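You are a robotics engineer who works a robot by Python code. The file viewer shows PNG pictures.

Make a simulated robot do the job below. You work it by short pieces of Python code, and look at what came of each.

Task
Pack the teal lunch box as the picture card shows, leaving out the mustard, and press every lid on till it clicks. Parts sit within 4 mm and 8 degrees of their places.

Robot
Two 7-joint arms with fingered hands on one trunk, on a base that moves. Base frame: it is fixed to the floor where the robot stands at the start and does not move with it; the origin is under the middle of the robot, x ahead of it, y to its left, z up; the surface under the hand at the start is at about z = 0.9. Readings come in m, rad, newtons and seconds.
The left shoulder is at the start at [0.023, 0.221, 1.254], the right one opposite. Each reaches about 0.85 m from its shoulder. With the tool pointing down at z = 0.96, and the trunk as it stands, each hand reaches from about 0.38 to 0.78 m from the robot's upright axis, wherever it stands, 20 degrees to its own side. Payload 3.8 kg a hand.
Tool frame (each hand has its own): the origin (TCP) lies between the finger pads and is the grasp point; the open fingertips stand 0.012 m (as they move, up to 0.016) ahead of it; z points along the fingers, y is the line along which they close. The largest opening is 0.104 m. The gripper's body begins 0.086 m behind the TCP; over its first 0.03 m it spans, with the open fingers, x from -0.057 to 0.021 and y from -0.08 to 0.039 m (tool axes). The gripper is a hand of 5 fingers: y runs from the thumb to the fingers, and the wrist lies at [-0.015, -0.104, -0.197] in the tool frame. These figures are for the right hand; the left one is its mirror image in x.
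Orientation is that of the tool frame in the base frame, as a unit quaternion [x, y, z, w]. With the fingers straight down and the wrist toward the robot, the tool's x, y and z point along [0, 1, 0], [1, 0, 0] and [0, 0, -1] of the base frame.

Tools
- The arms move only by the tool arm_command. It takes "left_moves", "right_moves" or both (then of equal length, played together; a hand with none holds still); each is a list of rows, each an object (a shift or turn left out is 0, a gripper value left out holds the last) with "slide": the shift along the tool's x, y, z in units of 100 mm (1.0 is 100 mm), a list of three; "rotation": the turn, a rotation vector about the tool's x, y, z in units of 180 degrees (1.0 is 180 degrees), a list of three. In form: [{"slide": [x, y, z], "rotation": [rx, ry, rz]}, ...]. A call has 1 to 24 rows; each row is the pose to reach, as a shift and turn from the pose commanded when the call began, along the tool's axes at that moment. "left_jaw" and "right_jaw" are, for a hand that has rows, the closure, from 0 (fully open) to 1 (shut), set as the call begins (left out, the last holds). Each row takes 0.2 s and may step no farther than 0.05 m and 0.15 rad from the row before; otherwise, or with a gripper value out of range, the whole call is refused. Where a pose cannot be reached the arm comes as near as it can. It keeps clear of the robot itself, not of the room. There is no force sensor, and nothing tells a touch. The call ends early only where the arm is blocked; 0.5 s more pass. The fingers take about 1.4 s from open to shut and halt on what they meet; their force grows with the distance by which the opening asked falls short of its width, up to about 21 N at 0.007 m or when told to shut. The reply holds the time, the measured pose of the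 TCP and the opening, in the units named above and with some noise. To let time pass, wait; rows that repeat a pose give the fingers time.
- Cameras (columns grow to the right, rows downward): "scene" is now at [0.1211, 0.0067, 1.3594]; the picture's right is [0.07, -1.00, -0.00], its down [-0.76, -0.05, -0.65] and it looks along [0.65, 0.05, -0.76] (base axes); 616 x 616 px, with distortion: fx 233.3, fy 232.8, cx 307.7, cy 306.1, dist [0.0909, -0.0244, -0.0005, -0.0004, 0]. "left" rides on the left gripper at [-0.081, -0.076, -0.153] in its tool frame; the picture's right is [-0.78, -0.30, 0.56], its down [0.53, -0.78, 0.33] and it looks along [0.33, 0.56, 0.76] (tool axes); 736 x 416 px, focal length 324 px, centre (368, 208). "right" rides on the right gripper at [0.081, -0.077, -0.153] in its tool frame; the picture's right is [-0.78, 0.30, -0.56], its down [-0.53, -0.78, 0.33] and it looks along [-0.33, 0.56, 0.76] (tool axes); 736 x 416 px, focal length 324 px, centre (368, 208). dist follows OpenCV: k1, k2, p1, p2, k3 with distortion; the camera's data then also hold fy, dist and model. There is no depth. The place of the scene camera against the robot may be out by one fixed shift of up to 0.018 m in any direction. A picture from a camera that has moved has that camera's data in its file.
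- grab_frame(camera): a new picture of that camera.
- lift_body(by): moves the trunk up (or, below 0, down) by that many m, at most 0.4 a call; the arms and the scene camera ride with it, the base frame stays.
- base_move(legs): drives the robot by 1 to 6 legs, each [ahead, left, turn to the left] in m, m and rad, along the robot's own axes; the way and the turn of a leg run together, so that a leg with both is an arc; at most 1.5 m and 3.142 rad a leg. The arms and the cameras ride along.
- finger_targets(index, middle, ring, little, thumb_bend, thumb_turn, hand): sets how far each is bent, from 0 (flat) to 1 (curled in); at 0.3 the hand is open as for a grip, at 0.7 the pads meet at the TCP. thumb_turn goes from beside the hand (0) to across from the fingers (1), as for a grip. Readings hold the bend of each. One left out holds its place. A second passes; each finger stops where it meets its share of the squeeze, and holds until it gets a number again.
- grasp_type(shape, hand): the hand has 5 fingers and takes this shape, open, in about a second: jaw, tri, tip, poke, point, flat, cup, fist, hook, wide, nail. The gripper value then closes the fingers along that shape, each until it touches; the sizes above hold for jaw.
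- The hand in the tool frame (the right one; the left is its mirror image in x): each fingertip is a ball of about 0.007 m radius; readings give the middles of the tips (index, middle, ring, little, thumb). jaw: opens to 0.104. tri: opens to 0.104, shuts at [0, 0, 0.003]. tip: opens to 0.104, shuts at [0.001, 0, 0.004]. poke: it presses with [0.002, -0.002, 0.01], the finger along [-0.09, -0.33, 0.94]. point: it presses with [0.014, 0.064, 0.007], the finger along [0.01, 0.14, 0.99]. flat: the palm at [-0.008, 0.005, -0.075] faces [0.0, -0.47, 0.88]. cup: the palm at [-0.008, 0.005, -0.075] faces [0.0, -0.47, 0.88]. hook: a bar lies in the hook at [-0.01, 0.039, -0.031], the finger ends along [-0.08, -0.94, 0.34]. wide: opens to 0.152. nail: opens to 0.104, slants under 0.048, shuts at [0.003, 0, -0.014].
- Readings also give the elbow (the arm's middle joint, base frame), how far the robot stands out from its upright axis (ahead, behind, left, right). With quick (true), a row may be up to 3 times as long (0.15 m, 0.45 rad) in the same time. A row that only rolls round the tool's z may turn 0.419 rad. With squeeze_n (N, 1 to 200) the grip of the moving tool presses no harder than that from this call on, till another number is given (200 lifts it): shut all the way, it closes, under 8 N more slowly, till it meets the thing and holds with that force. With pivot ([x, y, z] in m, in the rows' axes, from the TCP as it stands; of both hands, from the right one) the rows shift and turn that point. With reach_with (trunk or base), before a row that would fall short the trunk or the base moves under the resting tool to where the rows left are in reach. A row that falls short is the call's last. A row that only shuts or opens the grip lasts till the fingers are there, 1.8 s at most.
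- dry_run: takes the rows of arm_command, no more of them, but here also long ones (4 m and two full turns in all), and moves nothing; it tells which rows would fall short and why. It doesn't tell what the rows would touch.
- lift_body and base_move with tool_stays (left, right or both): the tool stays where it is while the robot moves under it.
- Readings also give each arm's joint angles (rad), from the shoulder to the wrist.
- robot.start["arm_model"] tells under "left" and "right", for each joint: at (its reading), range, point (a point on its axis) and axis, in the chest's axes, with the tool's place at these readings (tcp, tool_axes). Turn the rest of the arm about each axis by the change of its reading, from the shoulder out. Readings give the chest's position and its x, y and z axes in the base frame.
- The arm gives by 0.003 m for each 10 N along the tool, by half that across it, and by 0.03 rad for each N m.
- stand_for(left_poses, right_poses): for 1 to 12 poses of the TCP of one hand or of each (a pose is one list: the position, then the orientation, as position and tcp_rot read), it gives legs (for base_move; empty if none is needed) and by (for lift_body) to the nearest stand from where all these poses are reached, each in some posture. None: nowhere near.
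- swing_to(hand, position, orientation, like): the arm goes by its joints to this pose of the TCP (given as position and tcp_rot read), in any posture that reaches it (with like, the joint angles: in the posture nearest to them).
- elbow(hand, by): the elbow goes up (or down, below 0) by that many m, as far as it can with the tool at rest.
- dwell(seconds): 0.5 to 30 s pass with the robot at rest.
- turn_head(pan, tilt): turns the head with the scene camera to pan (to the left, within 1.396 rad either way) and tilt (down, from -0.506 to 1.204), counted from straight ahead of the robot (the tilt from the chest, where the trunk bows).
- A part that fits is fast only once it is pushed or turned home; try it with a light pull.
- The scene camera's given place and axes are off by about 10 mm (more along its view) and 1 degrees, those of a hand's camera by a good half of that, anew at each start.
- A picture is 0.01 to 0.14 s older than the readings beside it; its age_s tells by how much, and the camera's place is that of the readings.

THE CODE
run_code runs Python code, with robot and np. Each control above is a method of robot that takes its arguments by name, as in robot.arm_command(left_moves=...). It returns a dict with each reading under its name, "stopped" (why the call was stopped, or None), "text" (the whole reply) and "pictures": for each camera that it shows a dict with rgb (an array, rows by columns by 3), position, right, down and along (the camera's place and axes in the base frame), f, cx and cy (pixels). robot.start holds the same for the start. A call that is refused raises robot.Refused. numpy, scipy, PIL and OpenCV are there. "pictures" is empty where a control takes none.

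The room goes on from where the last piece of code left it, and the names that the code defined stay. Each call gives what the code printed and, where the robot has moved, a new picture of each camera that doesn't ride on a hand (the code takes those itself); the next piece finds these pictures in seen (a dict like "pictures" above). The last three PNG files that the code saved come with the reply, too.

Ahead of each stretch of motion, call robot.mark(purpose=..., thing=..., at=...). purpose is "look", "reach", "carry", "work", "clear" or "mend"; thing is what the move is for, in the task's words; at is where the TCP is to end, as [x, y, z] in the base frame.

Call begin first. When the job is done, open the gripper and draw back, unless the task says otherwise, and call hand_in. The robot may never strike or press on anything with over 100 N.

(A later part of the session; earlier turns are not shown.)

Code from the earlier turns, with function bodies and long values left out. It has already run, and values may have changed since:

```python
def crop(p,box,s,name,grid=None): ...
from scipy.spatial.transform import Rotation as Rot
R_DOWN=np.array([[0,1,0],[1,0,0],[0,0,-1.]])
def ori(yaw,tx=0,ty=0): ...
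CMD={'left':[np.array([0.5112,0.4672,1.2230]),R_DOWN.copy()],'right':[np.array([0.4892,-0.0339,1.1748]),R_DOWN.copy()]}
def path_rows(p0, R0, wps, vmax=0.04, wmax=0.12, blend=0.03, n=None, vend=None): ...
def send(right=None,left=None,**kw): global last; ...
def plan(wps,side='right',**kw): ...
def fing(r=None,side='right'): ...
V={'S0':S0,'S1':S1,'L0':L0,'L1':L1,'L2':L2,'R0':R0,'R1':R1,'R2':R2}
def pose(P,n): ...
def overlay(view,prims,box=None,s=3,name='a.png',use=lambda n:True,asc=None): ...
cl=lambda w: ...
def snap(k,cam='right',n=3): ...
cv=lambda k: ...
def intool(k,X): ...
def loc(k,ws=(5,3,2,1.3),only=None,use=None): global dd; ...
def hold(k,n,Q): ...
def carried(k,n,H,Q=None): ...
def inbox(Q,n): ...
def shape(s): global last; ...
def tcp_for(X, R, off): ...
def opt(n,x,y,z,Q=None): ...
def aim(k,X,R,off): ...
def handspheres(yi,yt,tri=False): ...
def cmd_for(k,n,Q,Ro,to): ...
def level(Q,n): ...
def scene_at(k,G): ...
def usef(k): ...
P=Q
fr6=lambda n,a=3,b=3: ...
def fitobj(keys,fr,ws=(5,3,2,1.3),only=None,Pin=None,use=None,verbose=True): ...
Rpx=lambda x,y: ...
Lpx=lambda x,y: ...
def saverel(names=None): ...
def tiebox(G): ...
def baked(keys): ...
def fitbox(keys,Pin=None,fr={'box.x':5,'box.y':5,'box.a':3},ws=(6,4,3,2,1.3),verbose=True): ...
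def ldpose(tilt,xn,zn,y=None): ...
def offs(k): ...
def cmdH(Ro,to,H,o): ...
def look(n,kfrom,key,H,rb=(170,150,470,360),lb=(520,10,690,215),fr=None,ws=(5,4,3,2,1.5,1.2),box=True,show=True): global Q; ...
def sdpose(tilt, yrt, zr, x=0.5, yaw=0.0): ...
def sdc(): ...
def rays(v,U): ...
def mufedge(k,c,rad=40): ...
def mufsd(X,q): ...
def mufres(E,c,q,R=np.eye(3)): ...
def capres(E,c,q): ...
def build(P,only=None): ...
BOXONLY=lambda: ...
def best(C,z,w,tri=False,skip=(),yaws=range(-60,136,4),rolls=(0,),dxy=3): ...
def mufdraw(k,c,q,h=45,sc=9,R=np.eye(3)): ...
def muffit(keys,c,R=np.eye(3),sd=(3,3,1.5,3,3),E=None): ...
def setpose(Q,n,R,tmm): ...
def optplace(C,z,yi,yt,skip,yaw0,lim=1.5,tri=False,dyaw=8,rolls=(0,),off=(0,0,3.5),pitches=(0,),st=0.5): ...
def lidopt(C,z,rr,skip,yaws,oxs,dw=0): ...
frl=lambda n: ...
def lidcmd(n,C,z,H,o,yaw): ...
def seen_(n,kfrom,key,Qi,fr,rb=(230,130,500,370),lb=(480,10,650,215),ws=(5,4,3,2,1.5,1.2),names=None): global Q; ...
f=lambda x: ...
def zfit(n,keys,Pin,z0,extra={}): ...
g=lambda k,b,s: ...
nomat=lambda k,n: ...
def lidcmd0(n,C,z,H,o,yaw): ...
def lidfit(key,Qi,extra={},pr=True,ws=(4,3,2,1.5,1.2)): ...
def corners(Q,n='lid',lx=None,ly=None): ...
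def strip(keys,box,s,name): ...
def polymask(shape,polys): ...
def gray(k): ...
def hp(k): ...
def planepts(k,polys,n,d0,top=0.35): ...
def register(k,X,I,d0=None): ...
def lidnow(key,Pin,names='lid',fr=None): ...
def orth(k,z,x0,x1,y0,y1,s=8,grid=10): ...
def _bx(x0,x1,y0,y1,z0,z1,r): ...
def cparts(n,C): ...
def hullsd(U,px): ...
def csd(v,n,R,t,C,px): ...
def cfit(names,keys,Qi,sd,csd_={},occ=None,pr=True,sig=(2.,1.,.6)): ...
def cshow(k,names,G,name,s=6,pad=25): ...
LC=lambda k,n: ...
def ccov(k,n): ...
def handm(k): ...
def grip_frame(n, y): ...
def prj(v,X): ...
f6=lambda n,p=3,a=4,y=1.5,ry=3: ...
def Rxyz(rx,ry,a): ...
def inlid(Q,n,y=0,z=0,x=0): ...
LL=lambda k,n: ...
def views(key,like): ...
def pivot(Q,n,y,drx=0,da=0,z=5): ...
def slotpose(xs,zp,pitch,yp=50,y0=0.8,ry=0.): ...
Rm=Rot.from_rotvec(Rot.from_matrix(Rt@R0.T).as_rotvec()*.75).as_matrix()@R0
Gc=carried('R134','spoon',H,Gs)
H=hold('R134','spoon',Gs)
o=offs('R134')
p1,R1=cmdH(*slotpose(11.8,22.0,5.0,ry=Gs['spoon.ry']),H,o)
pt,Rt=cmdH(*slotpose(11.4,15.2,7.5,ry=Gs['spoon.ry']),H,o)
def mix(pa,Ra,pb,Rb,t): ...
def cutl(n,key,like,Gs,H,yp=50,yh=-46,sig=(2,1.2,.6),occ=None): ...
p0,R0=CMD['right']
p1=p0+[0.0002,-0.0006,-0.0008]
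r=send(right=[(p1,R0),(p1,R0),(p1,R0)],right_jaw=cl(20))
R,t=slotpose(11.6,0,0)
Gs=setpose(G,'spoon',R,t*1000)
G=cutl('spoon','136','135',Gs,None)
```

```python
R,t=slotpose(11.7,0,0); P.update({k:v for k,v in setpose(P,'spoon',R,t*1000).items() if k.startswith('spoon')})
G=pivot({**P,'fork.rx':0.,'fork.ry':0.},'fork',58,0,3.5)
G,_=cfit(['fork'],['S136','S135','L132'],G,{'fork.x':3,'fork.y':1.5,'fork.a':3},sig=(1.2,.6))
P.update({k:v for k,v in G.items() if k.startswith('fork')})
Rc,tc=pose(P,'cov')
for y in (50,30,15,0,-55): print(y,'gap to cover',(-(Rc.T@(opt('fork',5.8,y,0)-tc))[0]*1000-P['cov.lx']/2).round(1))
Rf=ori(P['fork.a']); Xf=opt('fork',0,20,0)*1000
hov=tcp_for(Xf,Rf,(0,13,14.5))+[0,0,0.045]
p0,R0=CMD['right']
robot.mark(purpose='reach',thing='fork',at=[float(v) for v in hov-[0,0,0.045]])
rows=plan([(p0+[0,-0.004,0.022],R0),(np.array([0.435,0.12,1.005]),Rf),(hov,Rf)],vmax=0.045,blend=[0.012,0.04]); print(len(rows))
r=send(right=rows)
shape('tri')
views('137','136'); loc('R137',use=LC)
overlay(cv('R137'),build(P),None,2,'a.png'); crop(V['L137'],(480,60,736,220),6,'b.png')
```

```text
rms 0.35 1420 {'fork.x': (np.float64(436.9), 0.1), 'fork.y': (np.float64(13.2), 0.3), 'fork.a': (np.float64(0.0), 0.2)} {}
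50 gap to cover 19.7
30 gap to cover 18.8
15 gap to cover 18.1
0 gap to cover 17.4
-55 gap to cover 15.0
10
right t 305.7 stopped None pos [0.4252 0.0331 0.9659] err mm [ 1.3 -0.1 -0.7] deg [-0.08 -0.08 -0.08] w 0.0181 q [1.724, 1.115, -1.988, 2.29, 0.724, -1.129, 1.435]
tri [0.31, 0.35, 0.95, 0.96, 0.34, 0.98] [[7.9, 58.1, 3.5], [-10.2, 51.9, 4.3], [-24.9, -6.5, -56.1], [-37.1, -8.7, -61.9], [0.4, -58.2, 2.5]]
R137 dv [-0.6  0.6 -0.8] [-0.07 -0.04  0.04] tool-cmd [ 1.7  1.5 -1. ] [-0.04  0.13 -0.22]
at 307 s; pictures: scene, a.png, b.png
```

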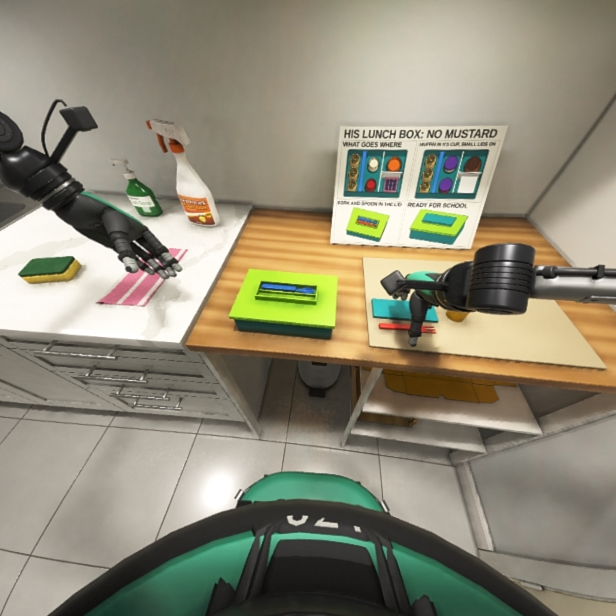

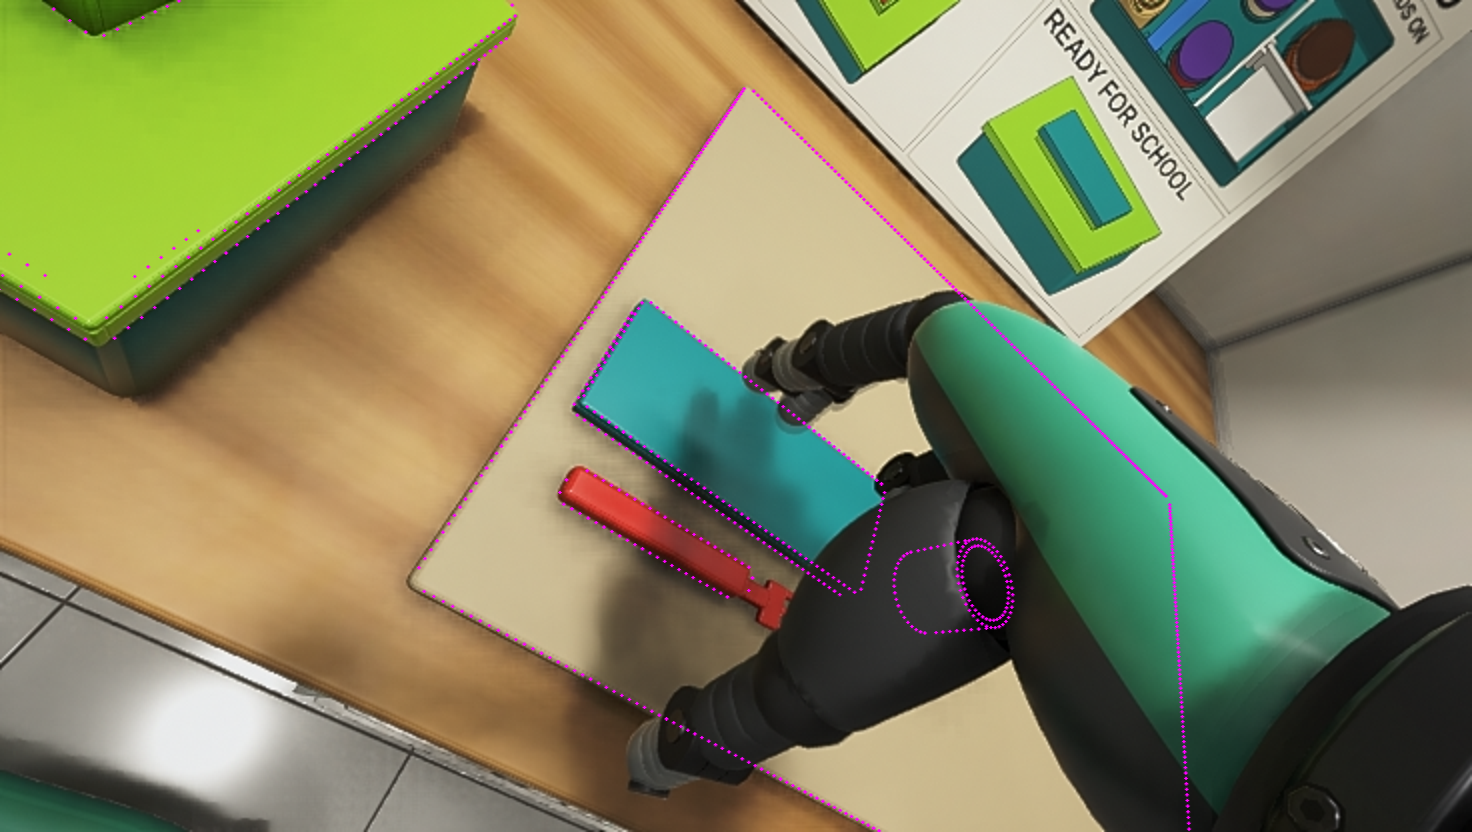

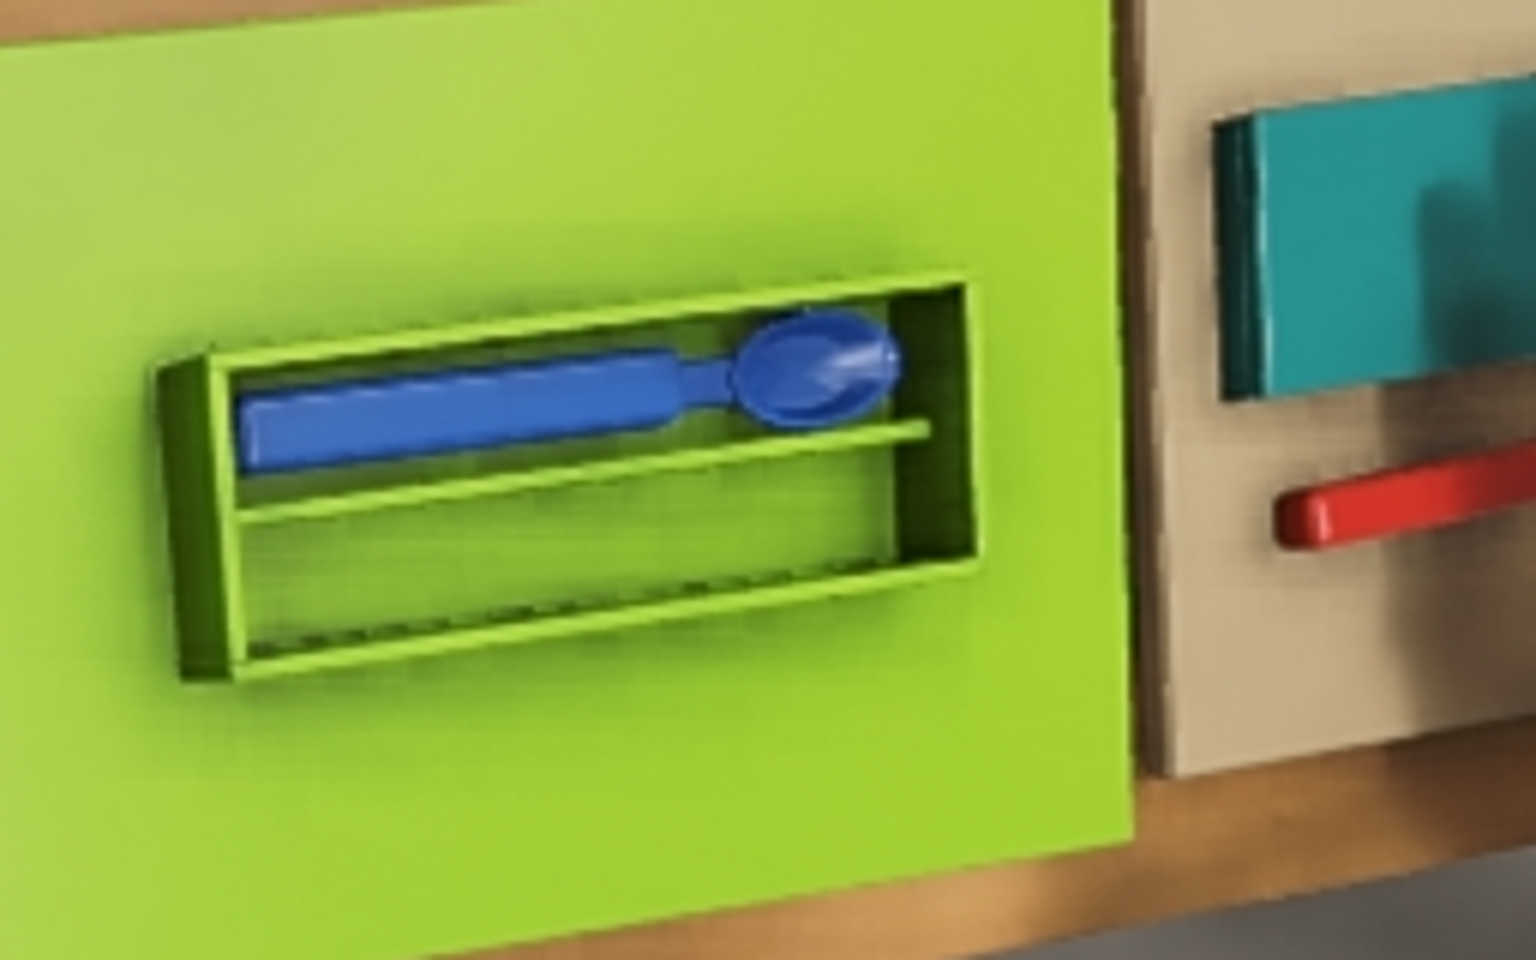

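```python
Q=fitobj(['L137'],{'lid.x':2,'lid.y':2,'lid.a':1},ws=(3,2,1.5,1.2),Pin=P); print(inbox(Q,'lid'))
G,_=cfit(['spoon'],['L137'],P,{'spoon.x':3,'spoon.y':3,'spoon.a':3},sig=(1,.6)); print('spoon',inlid(G,'spoon',50),inlid(G,'spoon',-.8),inlid(G,'spoon',-46))
P.update({k:v for k,v in G.items() if k.startswith('spoon')}); cshow('L137',['spoon'],P,'a.png',s=8)
G,_=cfit(['fork'],['R137','L137'],P,{'fork.x':3,'fork.y':2,'fork.a':3},sig=(1.2,.6))
P.update({k:v for k,v in G.items() if k.startswith('fork')}); cshow('R137',['fork'],P,'b.png')
for y in (50,30,15,0,-55): print(y,'gap to cover',(-(Rc.T@(opt('fork',5.8,y,0)-tc))[0]*1000-P['cov.lx']/2).round(1))
# clearance of the hand model to the cover's near top edge and the fork's far top edge
for w in (30,36,42):
    yi=w/2+6.8; S_=handspheres(yi,-(w/2+9),tri=True)
    for g_ in (2,2.5,3):
        for zb in (13.5,14.5):
            yf=yi-7-g_  # far side of the handle in tool y
            dc=min(np.hypot(max(yf+18.3-c[1],0),max(zb-9.1-c[2],0))-r_ for n_,c,r_ in S_ if n_ in('idx','inail'))
            df=min(np.hypot(max(c[1]-(yf-2),0),0)-2-r_ for n_,c,r_ in S_ if n_ in('idx','inail') and c[2]>0)
            print(w,g_,zb,'cover',round(dc,1),'fork',round(df,1),end=' | ')
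    print()
```

```text
{'L137': (404, 0.22)}
lid.x 477.93(0.1); lid.y 285.04(0.1); lid.a -3.47(0.1)
x 0.4 y 0.2 z 951.8 tilt 0.0 0.0 yaw -0.1
rms 0.65 1007 {'spoon.x': (np.float64(490.2), 0.1), 'spoon.y': (np.float64(283.8), 0.2), 'spoon.a': (np.float64(-4.1), 0.1)} {}
spoon [12.8 49.4  0. ] [12.2 -1.4  0. ] [ 11.8 -46.5   0. ]
rms 0.37 1587 {'fork.x': (np.float64(436.9), 0.0), 'fork.y': (np.float64(14.5), 0.1), 'fork.a': (np.float64(-0.3), 0.1)} {}
50 gap to cover 19.5
30 gap to cover 18.7
15 gap to cover 18.1
0 gap to cover 17.5
-55 gap to cover 15.4
30 2 13.5 cover 0.2 fork 2.4 | 30 2 14.5 cover 1.1 fork 2.4 | 30 2.5 13.5 cover -0.1 fork 2.9 | 30 2.5 14.5 cover 0.7 fork 2.9 | 30 3 13.5 cover -0.3 fork 3.4 | 30 3 14.5 cover 0.3 fork 3.4 | 
36 2 13.5 cover 1.0 fork 2.4 | 36 2 14.5 cover 1.5 fork 2.4 | 36 2.5 13.5 cover 0.6 fork 2.9 | 36 2.5 14.5 cover 1.1 fork 2.9 | 36 3 13.5 cover 0.1 fork 3.4 | 36 3 14.5 cover 0.7 fork 3.4 | 
42 2 13.5 cover 1.4 fork 2.4 | 42 2 14.5 cover 1.9 fork 2.4 | 42 2.5 13.5 cover 0.9 fork 2.9 | 42 2.5 14.5 cover 1.5 fork 2.9 | 42 3 13.5 cover 0.5 fork 3.4 | 42 3 14.5 cover 1.0 fork 3.4 |
at 307 s; pictures: a.png, b.png
```

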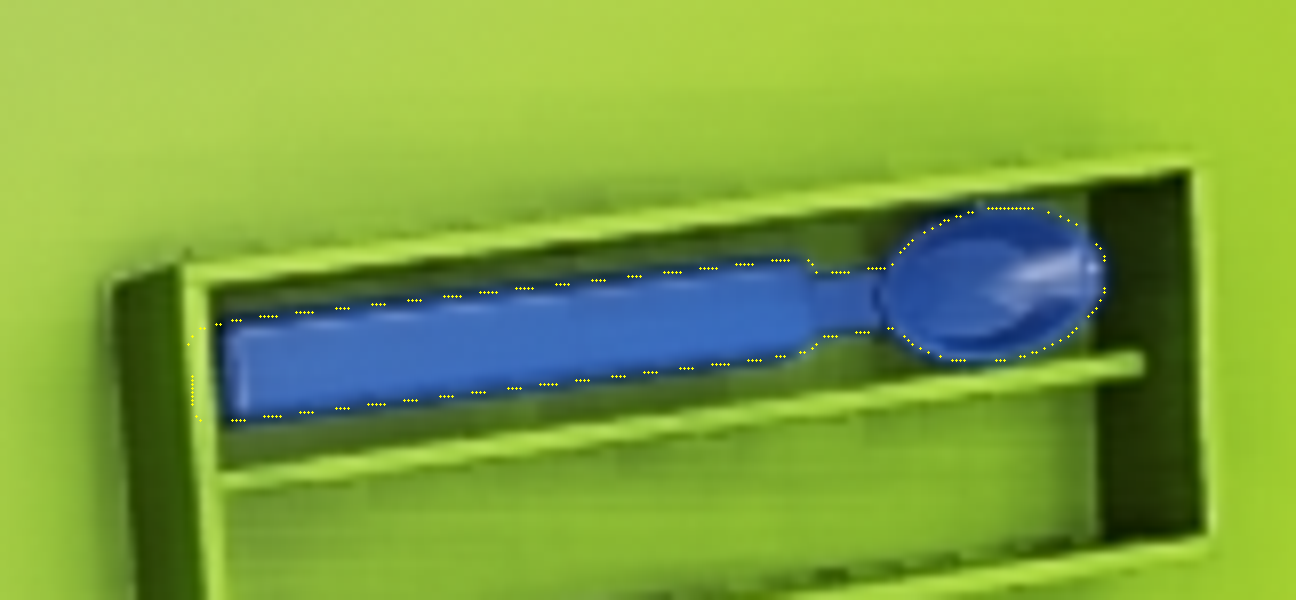

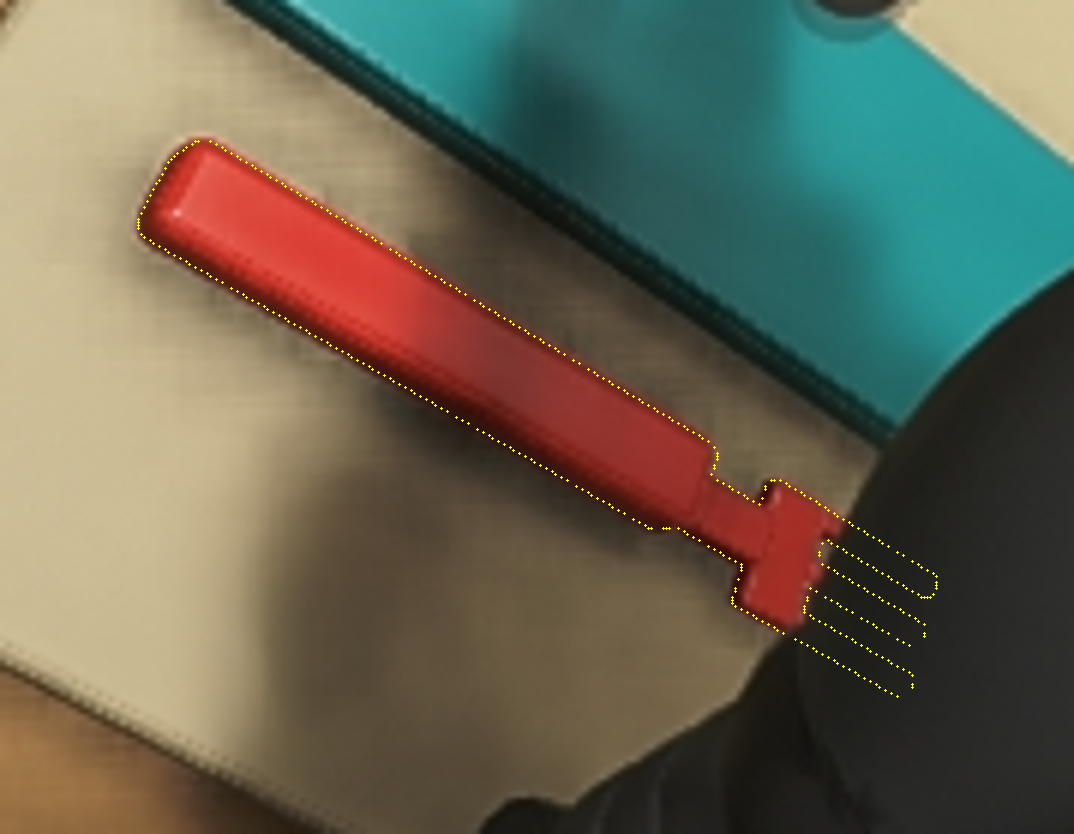

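```python
Rf=ori(P['fork.a']-0.5); Xf=opt('fork',0,29,0)*1000
pg=aim('R137',Xf,Rf,(0,10.2,13.5)); print(pg)
robot.mark(purpose='reach',thing='fork',at=[float(v) for v in pg])
r=send(right=plan([(pg+[0,0,0.012],Rf)],n=7),right_jaw=cl(36)); fing(r)
views('138','137'); loc('R138',use=LC)
print(intool('R138',Xf),intool('R138',opt('cov',-28,35,9.1)*1000))
G,_=cfit(['fork'],['R138'],P,{'fork.x':3,'fork.a':3},sig=(1.2,.6)); print(intool('R138',opt('fork',0,29,0,G)*1000))
overlay(cv('R138'),build(P),(260,150,480,360),6,'a.png')
crop(V['L138'],(640,60,736,220),8,'b.png')
```

```text
[0.4252 0.0421 0.9216]
right t 308.5 stopped None pos [0.4266 0.0416 0.9338] err mm [ 1.4 -0.5  0.2] deg [-0.16  0.    0.24] w 0.0355 q [1.641, 1.054, -2.004, 2.243, 0.63, -1.117, 1.51]
tri [0.56, 0.57, 0.95, 0.96, 0.56, 1.0] [[8.7, 24.3, 3.5], [-9.1, 24.3, 4.7], [-24.6, -6.9, -55.1], [-36.1, -8.5, -62.3], [-0.4, -25.9, 3.0]]
R138 dv [-0.9  0.2  0.7] [-0.06 -0.03  0.03] tool-cmd [-0.2  1.   1.5] [-0.11  0.15  0.01]
[ 0.571  12.1604 27.9142] [ 5.5275 36.7631 18.7399]
rms 0.33 782 {'fork.x': (np.float64(436.5), 0.1), 'fork.a': (np.float64(-0.2), 0.1)} {}
[ 0.5653 11.7396 27.9153]
at 309 s; pictures: scene, a.png, b.png
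```

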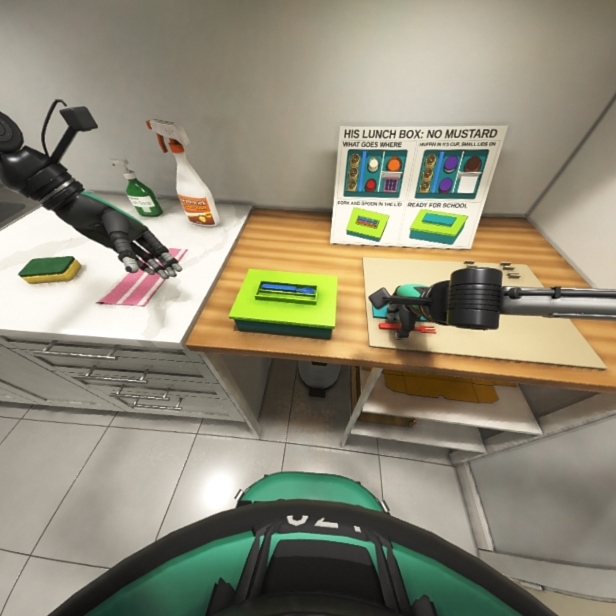

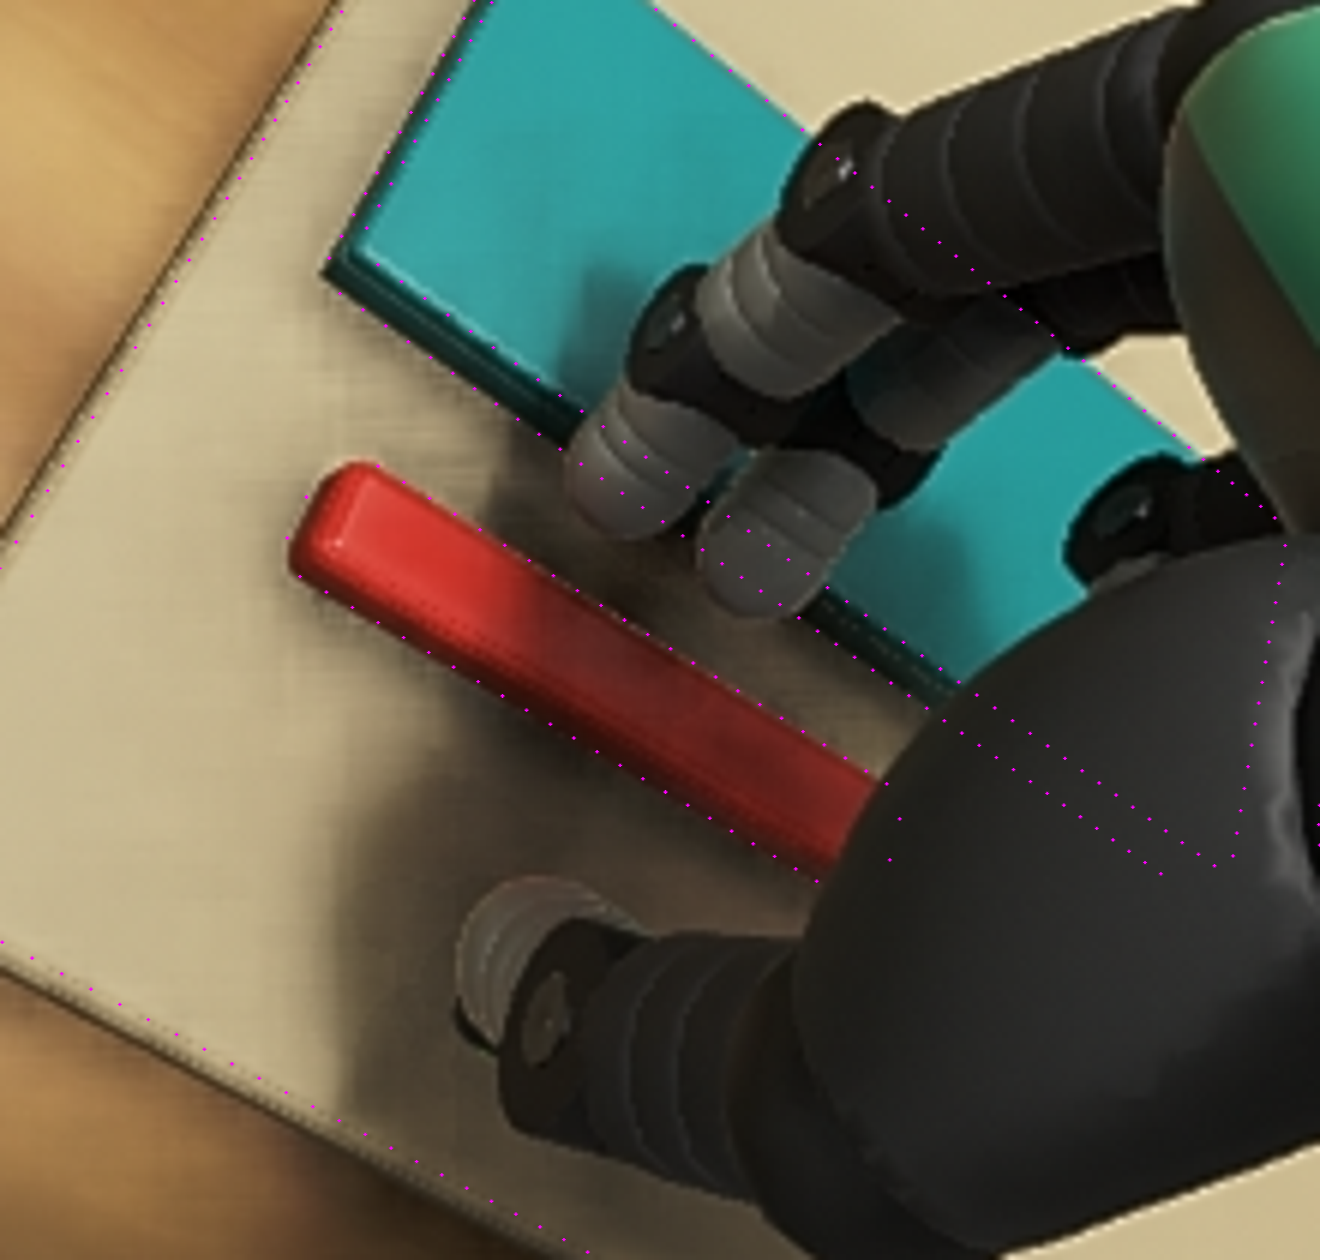

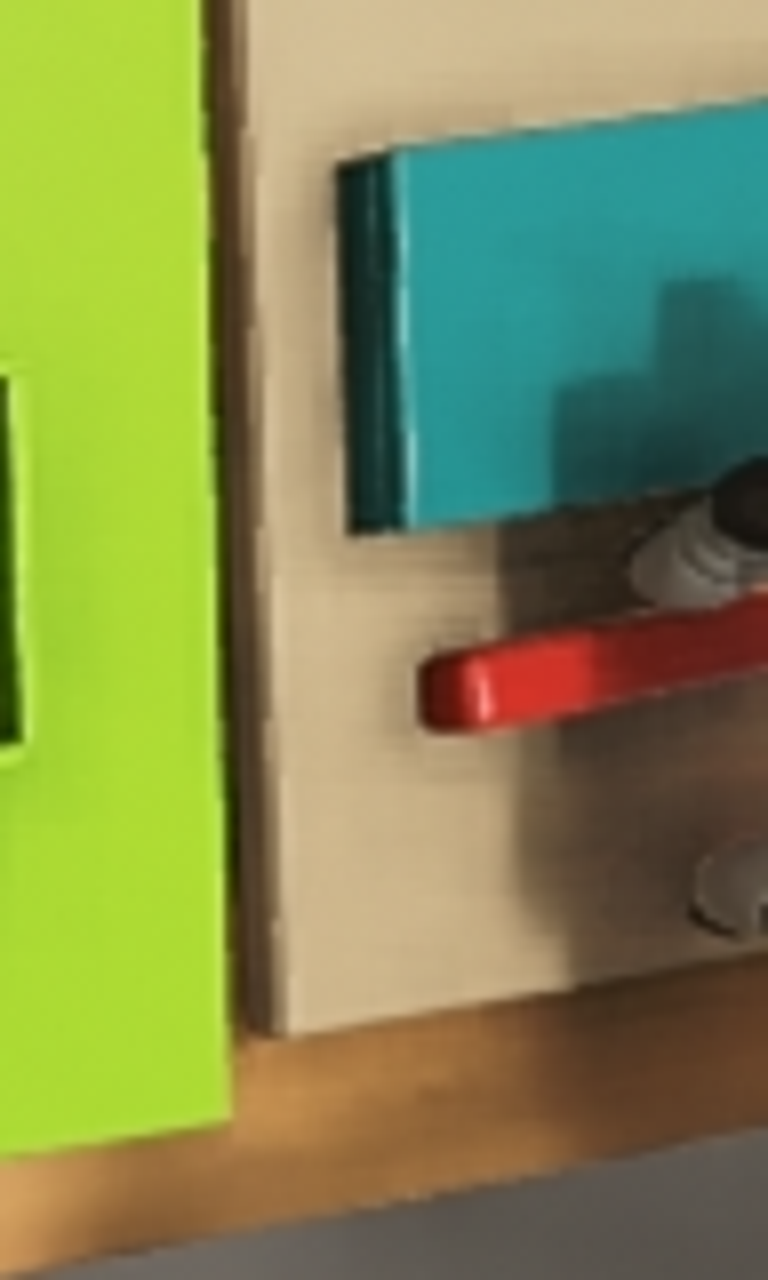

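```python
p0,R0=CMD['right']; pg=p0+[0.0016,0,-0.0130]
robot.mark(purpose='reach',thing='fork',at=[float(v) for v in pg])
r=send(right=[(p0+[0.0016,0,-0.003],R0),(p0+[0.0016,0,-0.008],R0),(p0+[0.0016,0,-0.012],R0),(pg,R0)]); fing(r)
views('139','137'); loc('R139',use=LC)
G,_=cfit(['fork'],['R139'],P,{'fork.x':3,'fork.a':3},sig=(1.2,.6)); print(intool('R139',opt('fork',0,29,0,G)*1000))
overlay(cv('R139'),build(P),(260,150,480,360),6,'a.png')
crop(V['L139'],(640,60,736,220),8,'b.png')
```

```text
right t 309.8 stopped None pos [0.4282 0.0402 0.9223] err mm [ 1.4 -1.9  1.7] deg [-0.08 -0.08  0.16] w 0.035 q [1.644, 1.037, -2.037, 2.225, 0.602, -1.098, 1.539]
tri [0.56, 0.57, 0.95, 0.96, 0.57, 1.0] [[9.6, 25.0, 4.2], [-9.3, 24.1, 4.6], [-24.6, -6.9, -55.1], [-36.1, -8.2, -62.3], [-0.4, -25.9, 3.0]]
R139 dv [-1.6 -0.3  1.2] [-0.08  0.04  0.01] tool-cmd [-0.6  0.3  2. ] [-0.21 -0.01  0.08]
rms 0.53 585 {'fork.x': (np.float64(435.7), 0.1), 'fork.a': (np.float64(-0.5), 0.1)} {}
[ 1.2109  9.6677 15.4866]
at 310 s; pictures: scene, a.png, b.png
```

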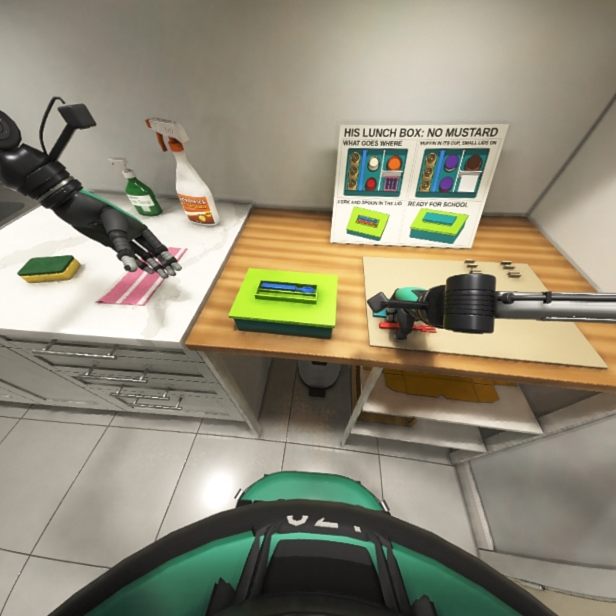

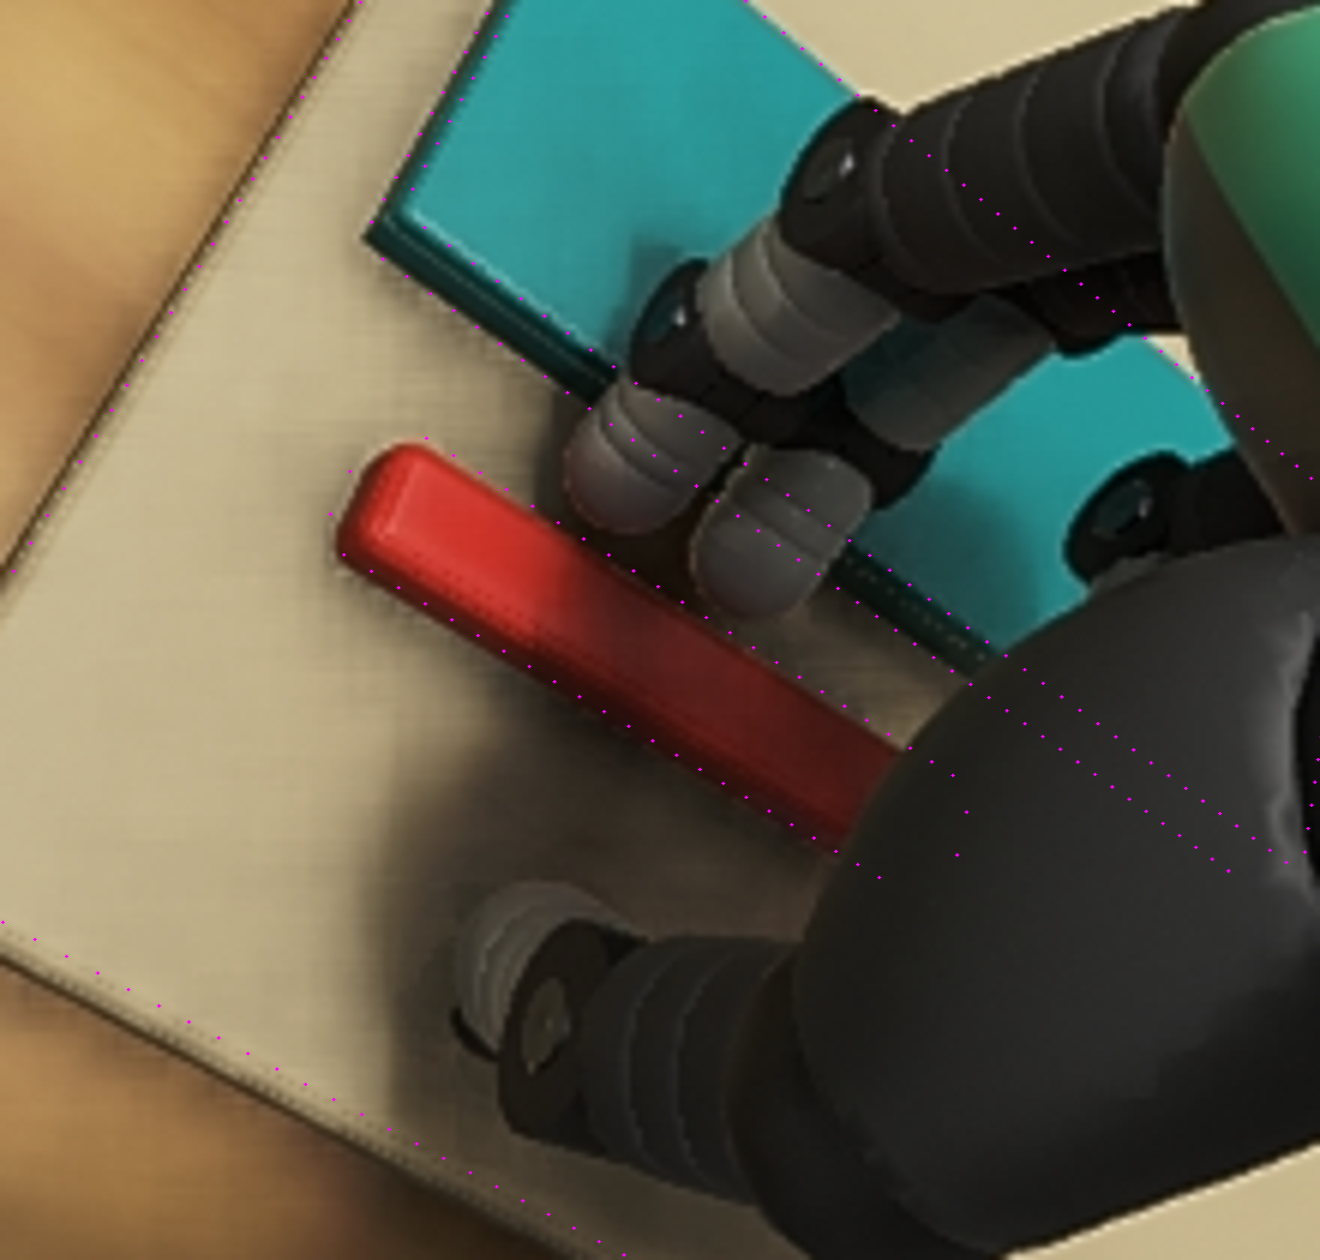

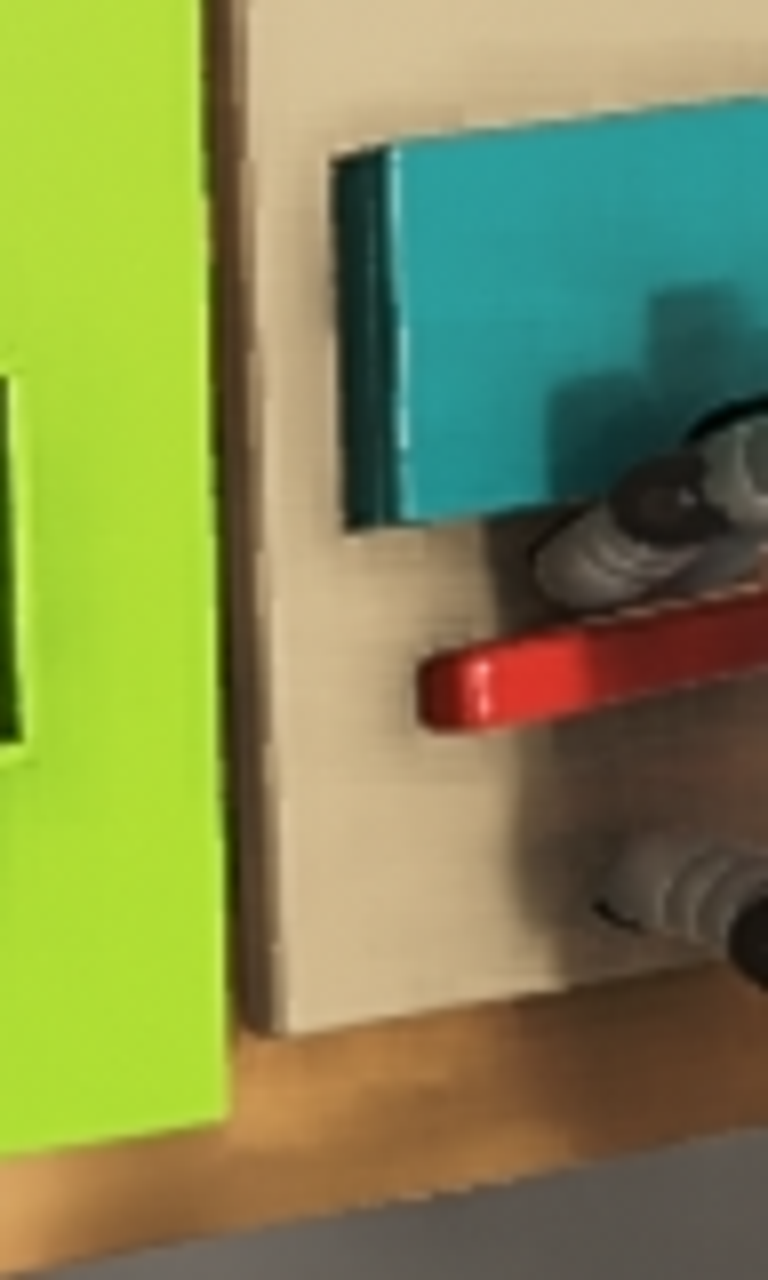

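```python
p0,R0=CMD['right']; pg=p0+[0,0,-0.0007]
robot.mark(purpose='reach',thing='fork',at=[float(v) for v in pg])
CMDg=(pg,R0)
r=send(right=[(p0,R0),(p0,R0),(p0,R0),(pg,R0),(pg,R0),(pg,R0)],right_jaw=1.0,squeeze_n=10); fing(r)
views('140','137'); loc('R140',use=lambda k,n:n.split('/')[0] in ('lid','mat'))
G=dict(P); G['fork.x']-=10.5
G,_=cfit(['fork'],['R140','L140'],G,f6('fork',y=2,ry=1),sig=(2,1.2,.6)); print(intool('R140',opt('fork',0,29,0,G)*1000))
cshow('R140',['fork'],G,'a.png',pad=50)
crop(V['L140'],(640,60,736,220),8,'b.png')
```

```text
right t 312.3 stopped None pos [0.4277 0.0408 0.9203] err mm [ 0.9 -1.3  0.4] deg [-0.16  0.    0.24] w 0.0059 q [1.641, 1.035, -2.037, 2.224, 0.602, -1.096, 1.538]
tri [0.68, 0.68, 1.0, 1.0, 0.66, 1.0] [[9.2, 7.4, 4.4], [-8.9, 9.5, 4.2], [-24.5, -5.6, -62.8], [-36.0, -7.0, -69.0], [0.2, -14.6, 3.0]]
R140 dv [ 0.1  0.6 -0.6] [-0.15  0.03  0.06] tool-cmd [1.1 1.9 0.8] [-0.08  0.17  0.09]
rms 0.52 774 {'fork.x': (np.float64(427.2), 0.2), 'fork.y': (np.float64(15.6), 0.2), 'fork.z': (np.float64(906.1), 0.4), 'fork.a': (np.float64(3.4), 0.3), 'fork.rx': (np.float64(3.4), 0.6), 'fork.ry': (np.float64(0.6), 1.3)} {}
[ 0.518  -2.3736 12.9215]
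at 312 s; pictures: scene, a.png, b.png
```

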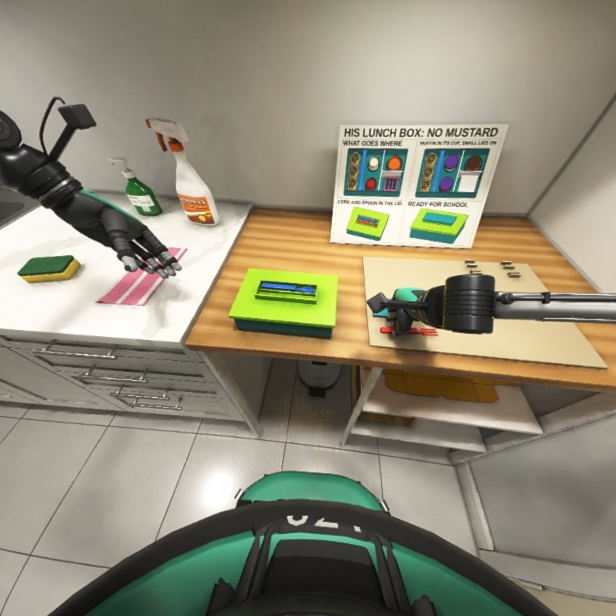

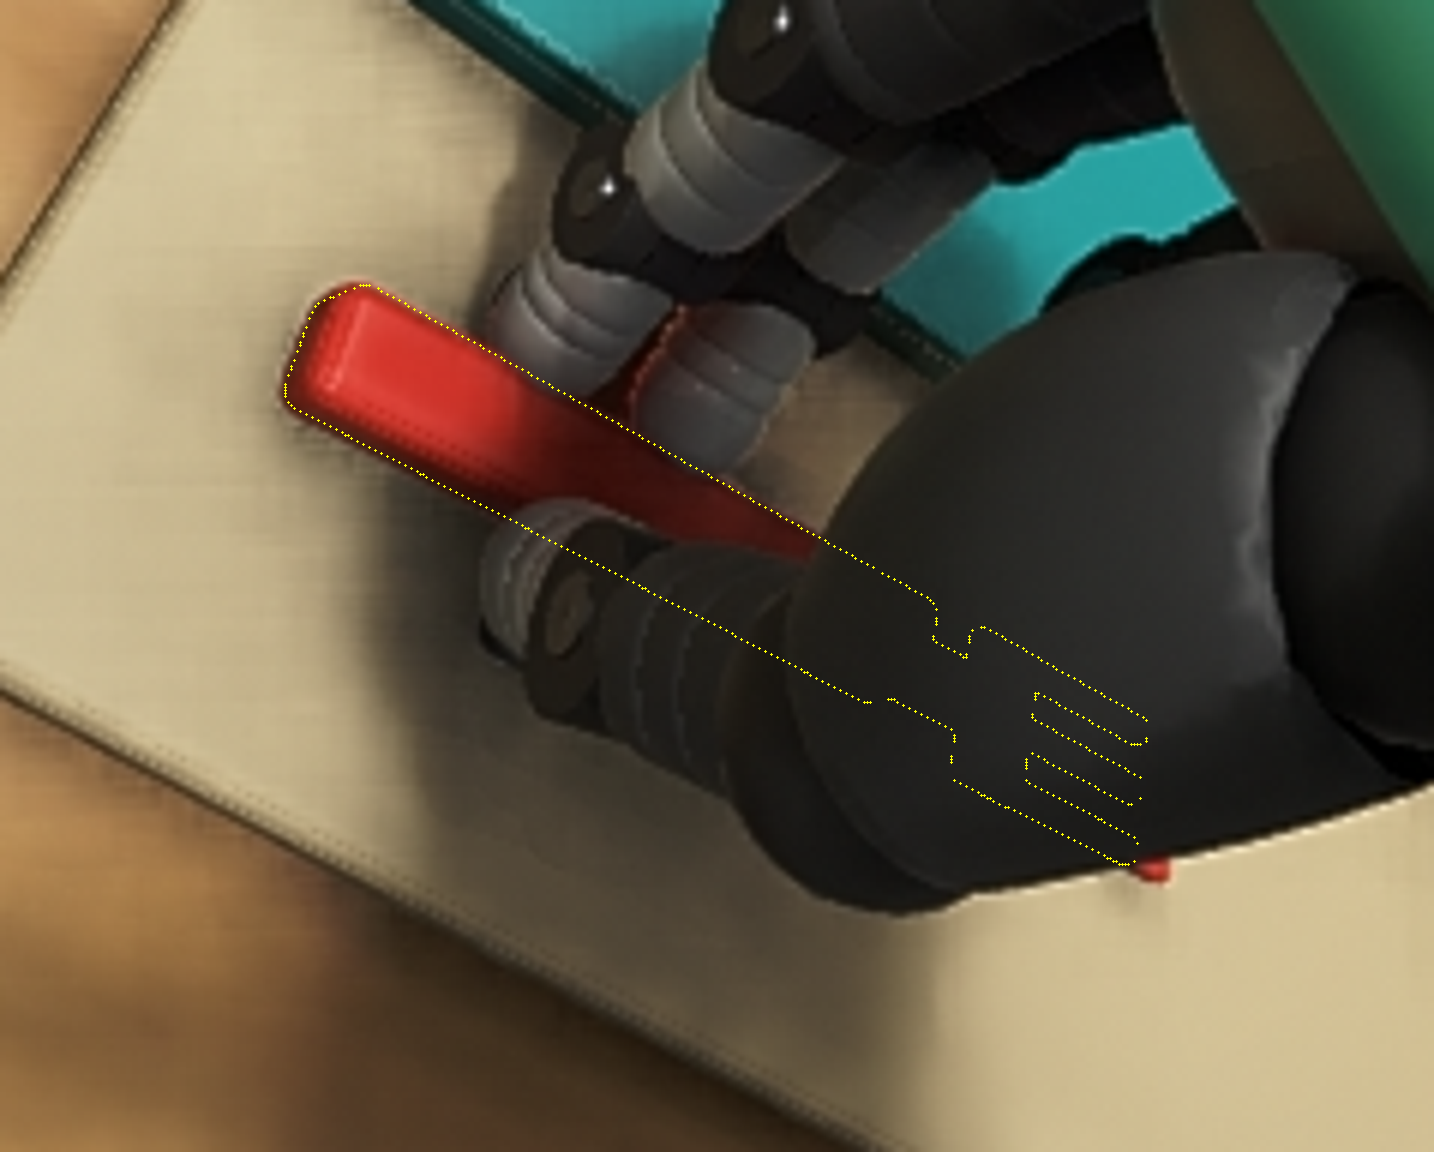

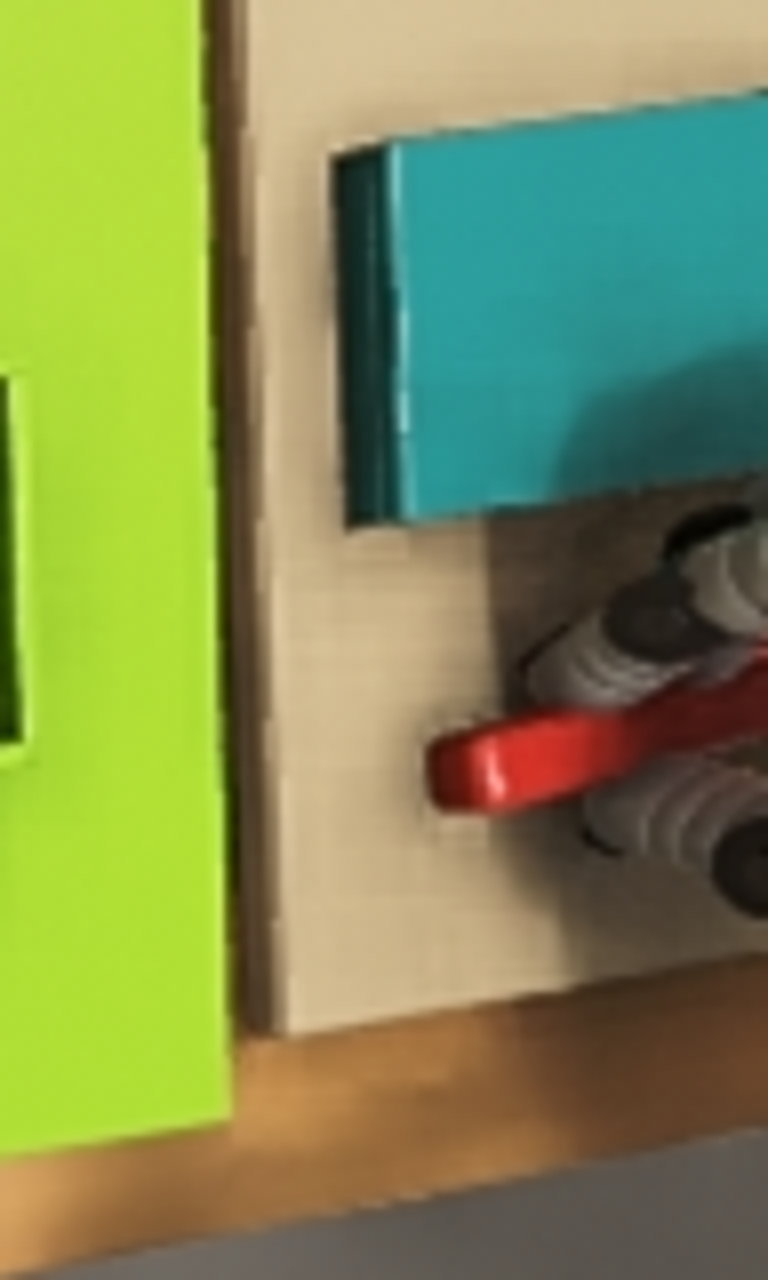

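```python
G=dict(P); G['fork.x']-=9; G['fork.a']=4.
G,_=cfit(['fork'],['R140','L140'],G,{'fork.x':3,'fork.y':2,'fork.a':3},sig=(1.5,1,.6))
Gs=G; H=hold('R140','fork',Gs)
pt,Rt=cmdH(*slotpose(-11.6,27,5,yp=29,y0=0.6),H,(np.array([.0008,.0006,-.0003]),np.eye(3))); print(pt,np.degrees(Rot.from_matrix(Rt@R_DOWN.T).as_rotvec()))
p0,R0=CMD['right']
robot.mark(purpose='carry',thing='fork',at=[float(v) for v in pt-[0,0,.012]])
rows=[(p0+[0,0,0.003],R0),(p0+[0,0,0.010],R0)]+path_rows(p0+[0,0,0.010],R0,[(np.array([p0[0]+.002,p0[1]+.012,1.012]),R0),(np.array([pt[0]-.003,pt[1]-.03,1.016]),Rt),(pt,Rt)],vmax=0.035,blend=[0.045,0.03]); print(len(rows))
r=send(right=rows); fing(r)
G=cutl('fork','141','136',Gs,H,yp=29,yh=-50)
```

```text
rms 0.62 803 {'fork.x': (np.float64(426.9), 0.1), 'fork.y': (np.float64(14.6), 0.1), 'fork.a': (np.float64(2.0), 0.1)} {}
[0.4694 0.3139 1.0022] [ 4.9283  0.1411 -6.1901]
14
right t 315.6 stopped None pos [0.47   0.3141 1.0022] err mm [ 0.6  0.2 -0. ] deg [-0.14  0.1   0.27] w 0.0054 q [1.686, 0.145, -1.773, 1.672, 0.96, -1.377, 1.784]
tri [0.69, 0.68, 1.0, 1.0, 0.66, 1.0] [[9.2, 7.4, 4.4], [-8.9, 9.5, 4.2], [-25.3, -5.8, -65.5], [-36.2, -5.7, -70.3], [0.2, -14.6, 3.0]]
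R141 dv [-0.1 -0.3  0.5] [ 0.02 -0.01 -0.09] tool-cmd [ 0.3  1.  -0.5] [-0.19 -0.01  0.2 ]
S141 dv [ 0.3 -0.2 -0.8] [ 0.05  0.09 -0.05] tool-cmd  
expected: handle [-12.1  30.1  26.8] head [-11.9 -48.6  20.1]
rms 0.73 1743 {'fork.x': (np.float64(465.8), 0.1), 'fork.y': (np.float64(287.7), 0.2), 'fork.z': (np.float64(985.9), 0.2), 'fork.a': (np.float64(-3.3), 0.2), 'fork.rx': (np.float64(6.5), 0.2), 'fork.ry': (np.float64(-1.9), 0.9)} {}
handle [-12.5  30.7  27.8] centre [-12.3   1.1  24.4] head [-12.  -47.8  18.8]
at 316 s; pictures: scene, a.png, b.png, c.png
```

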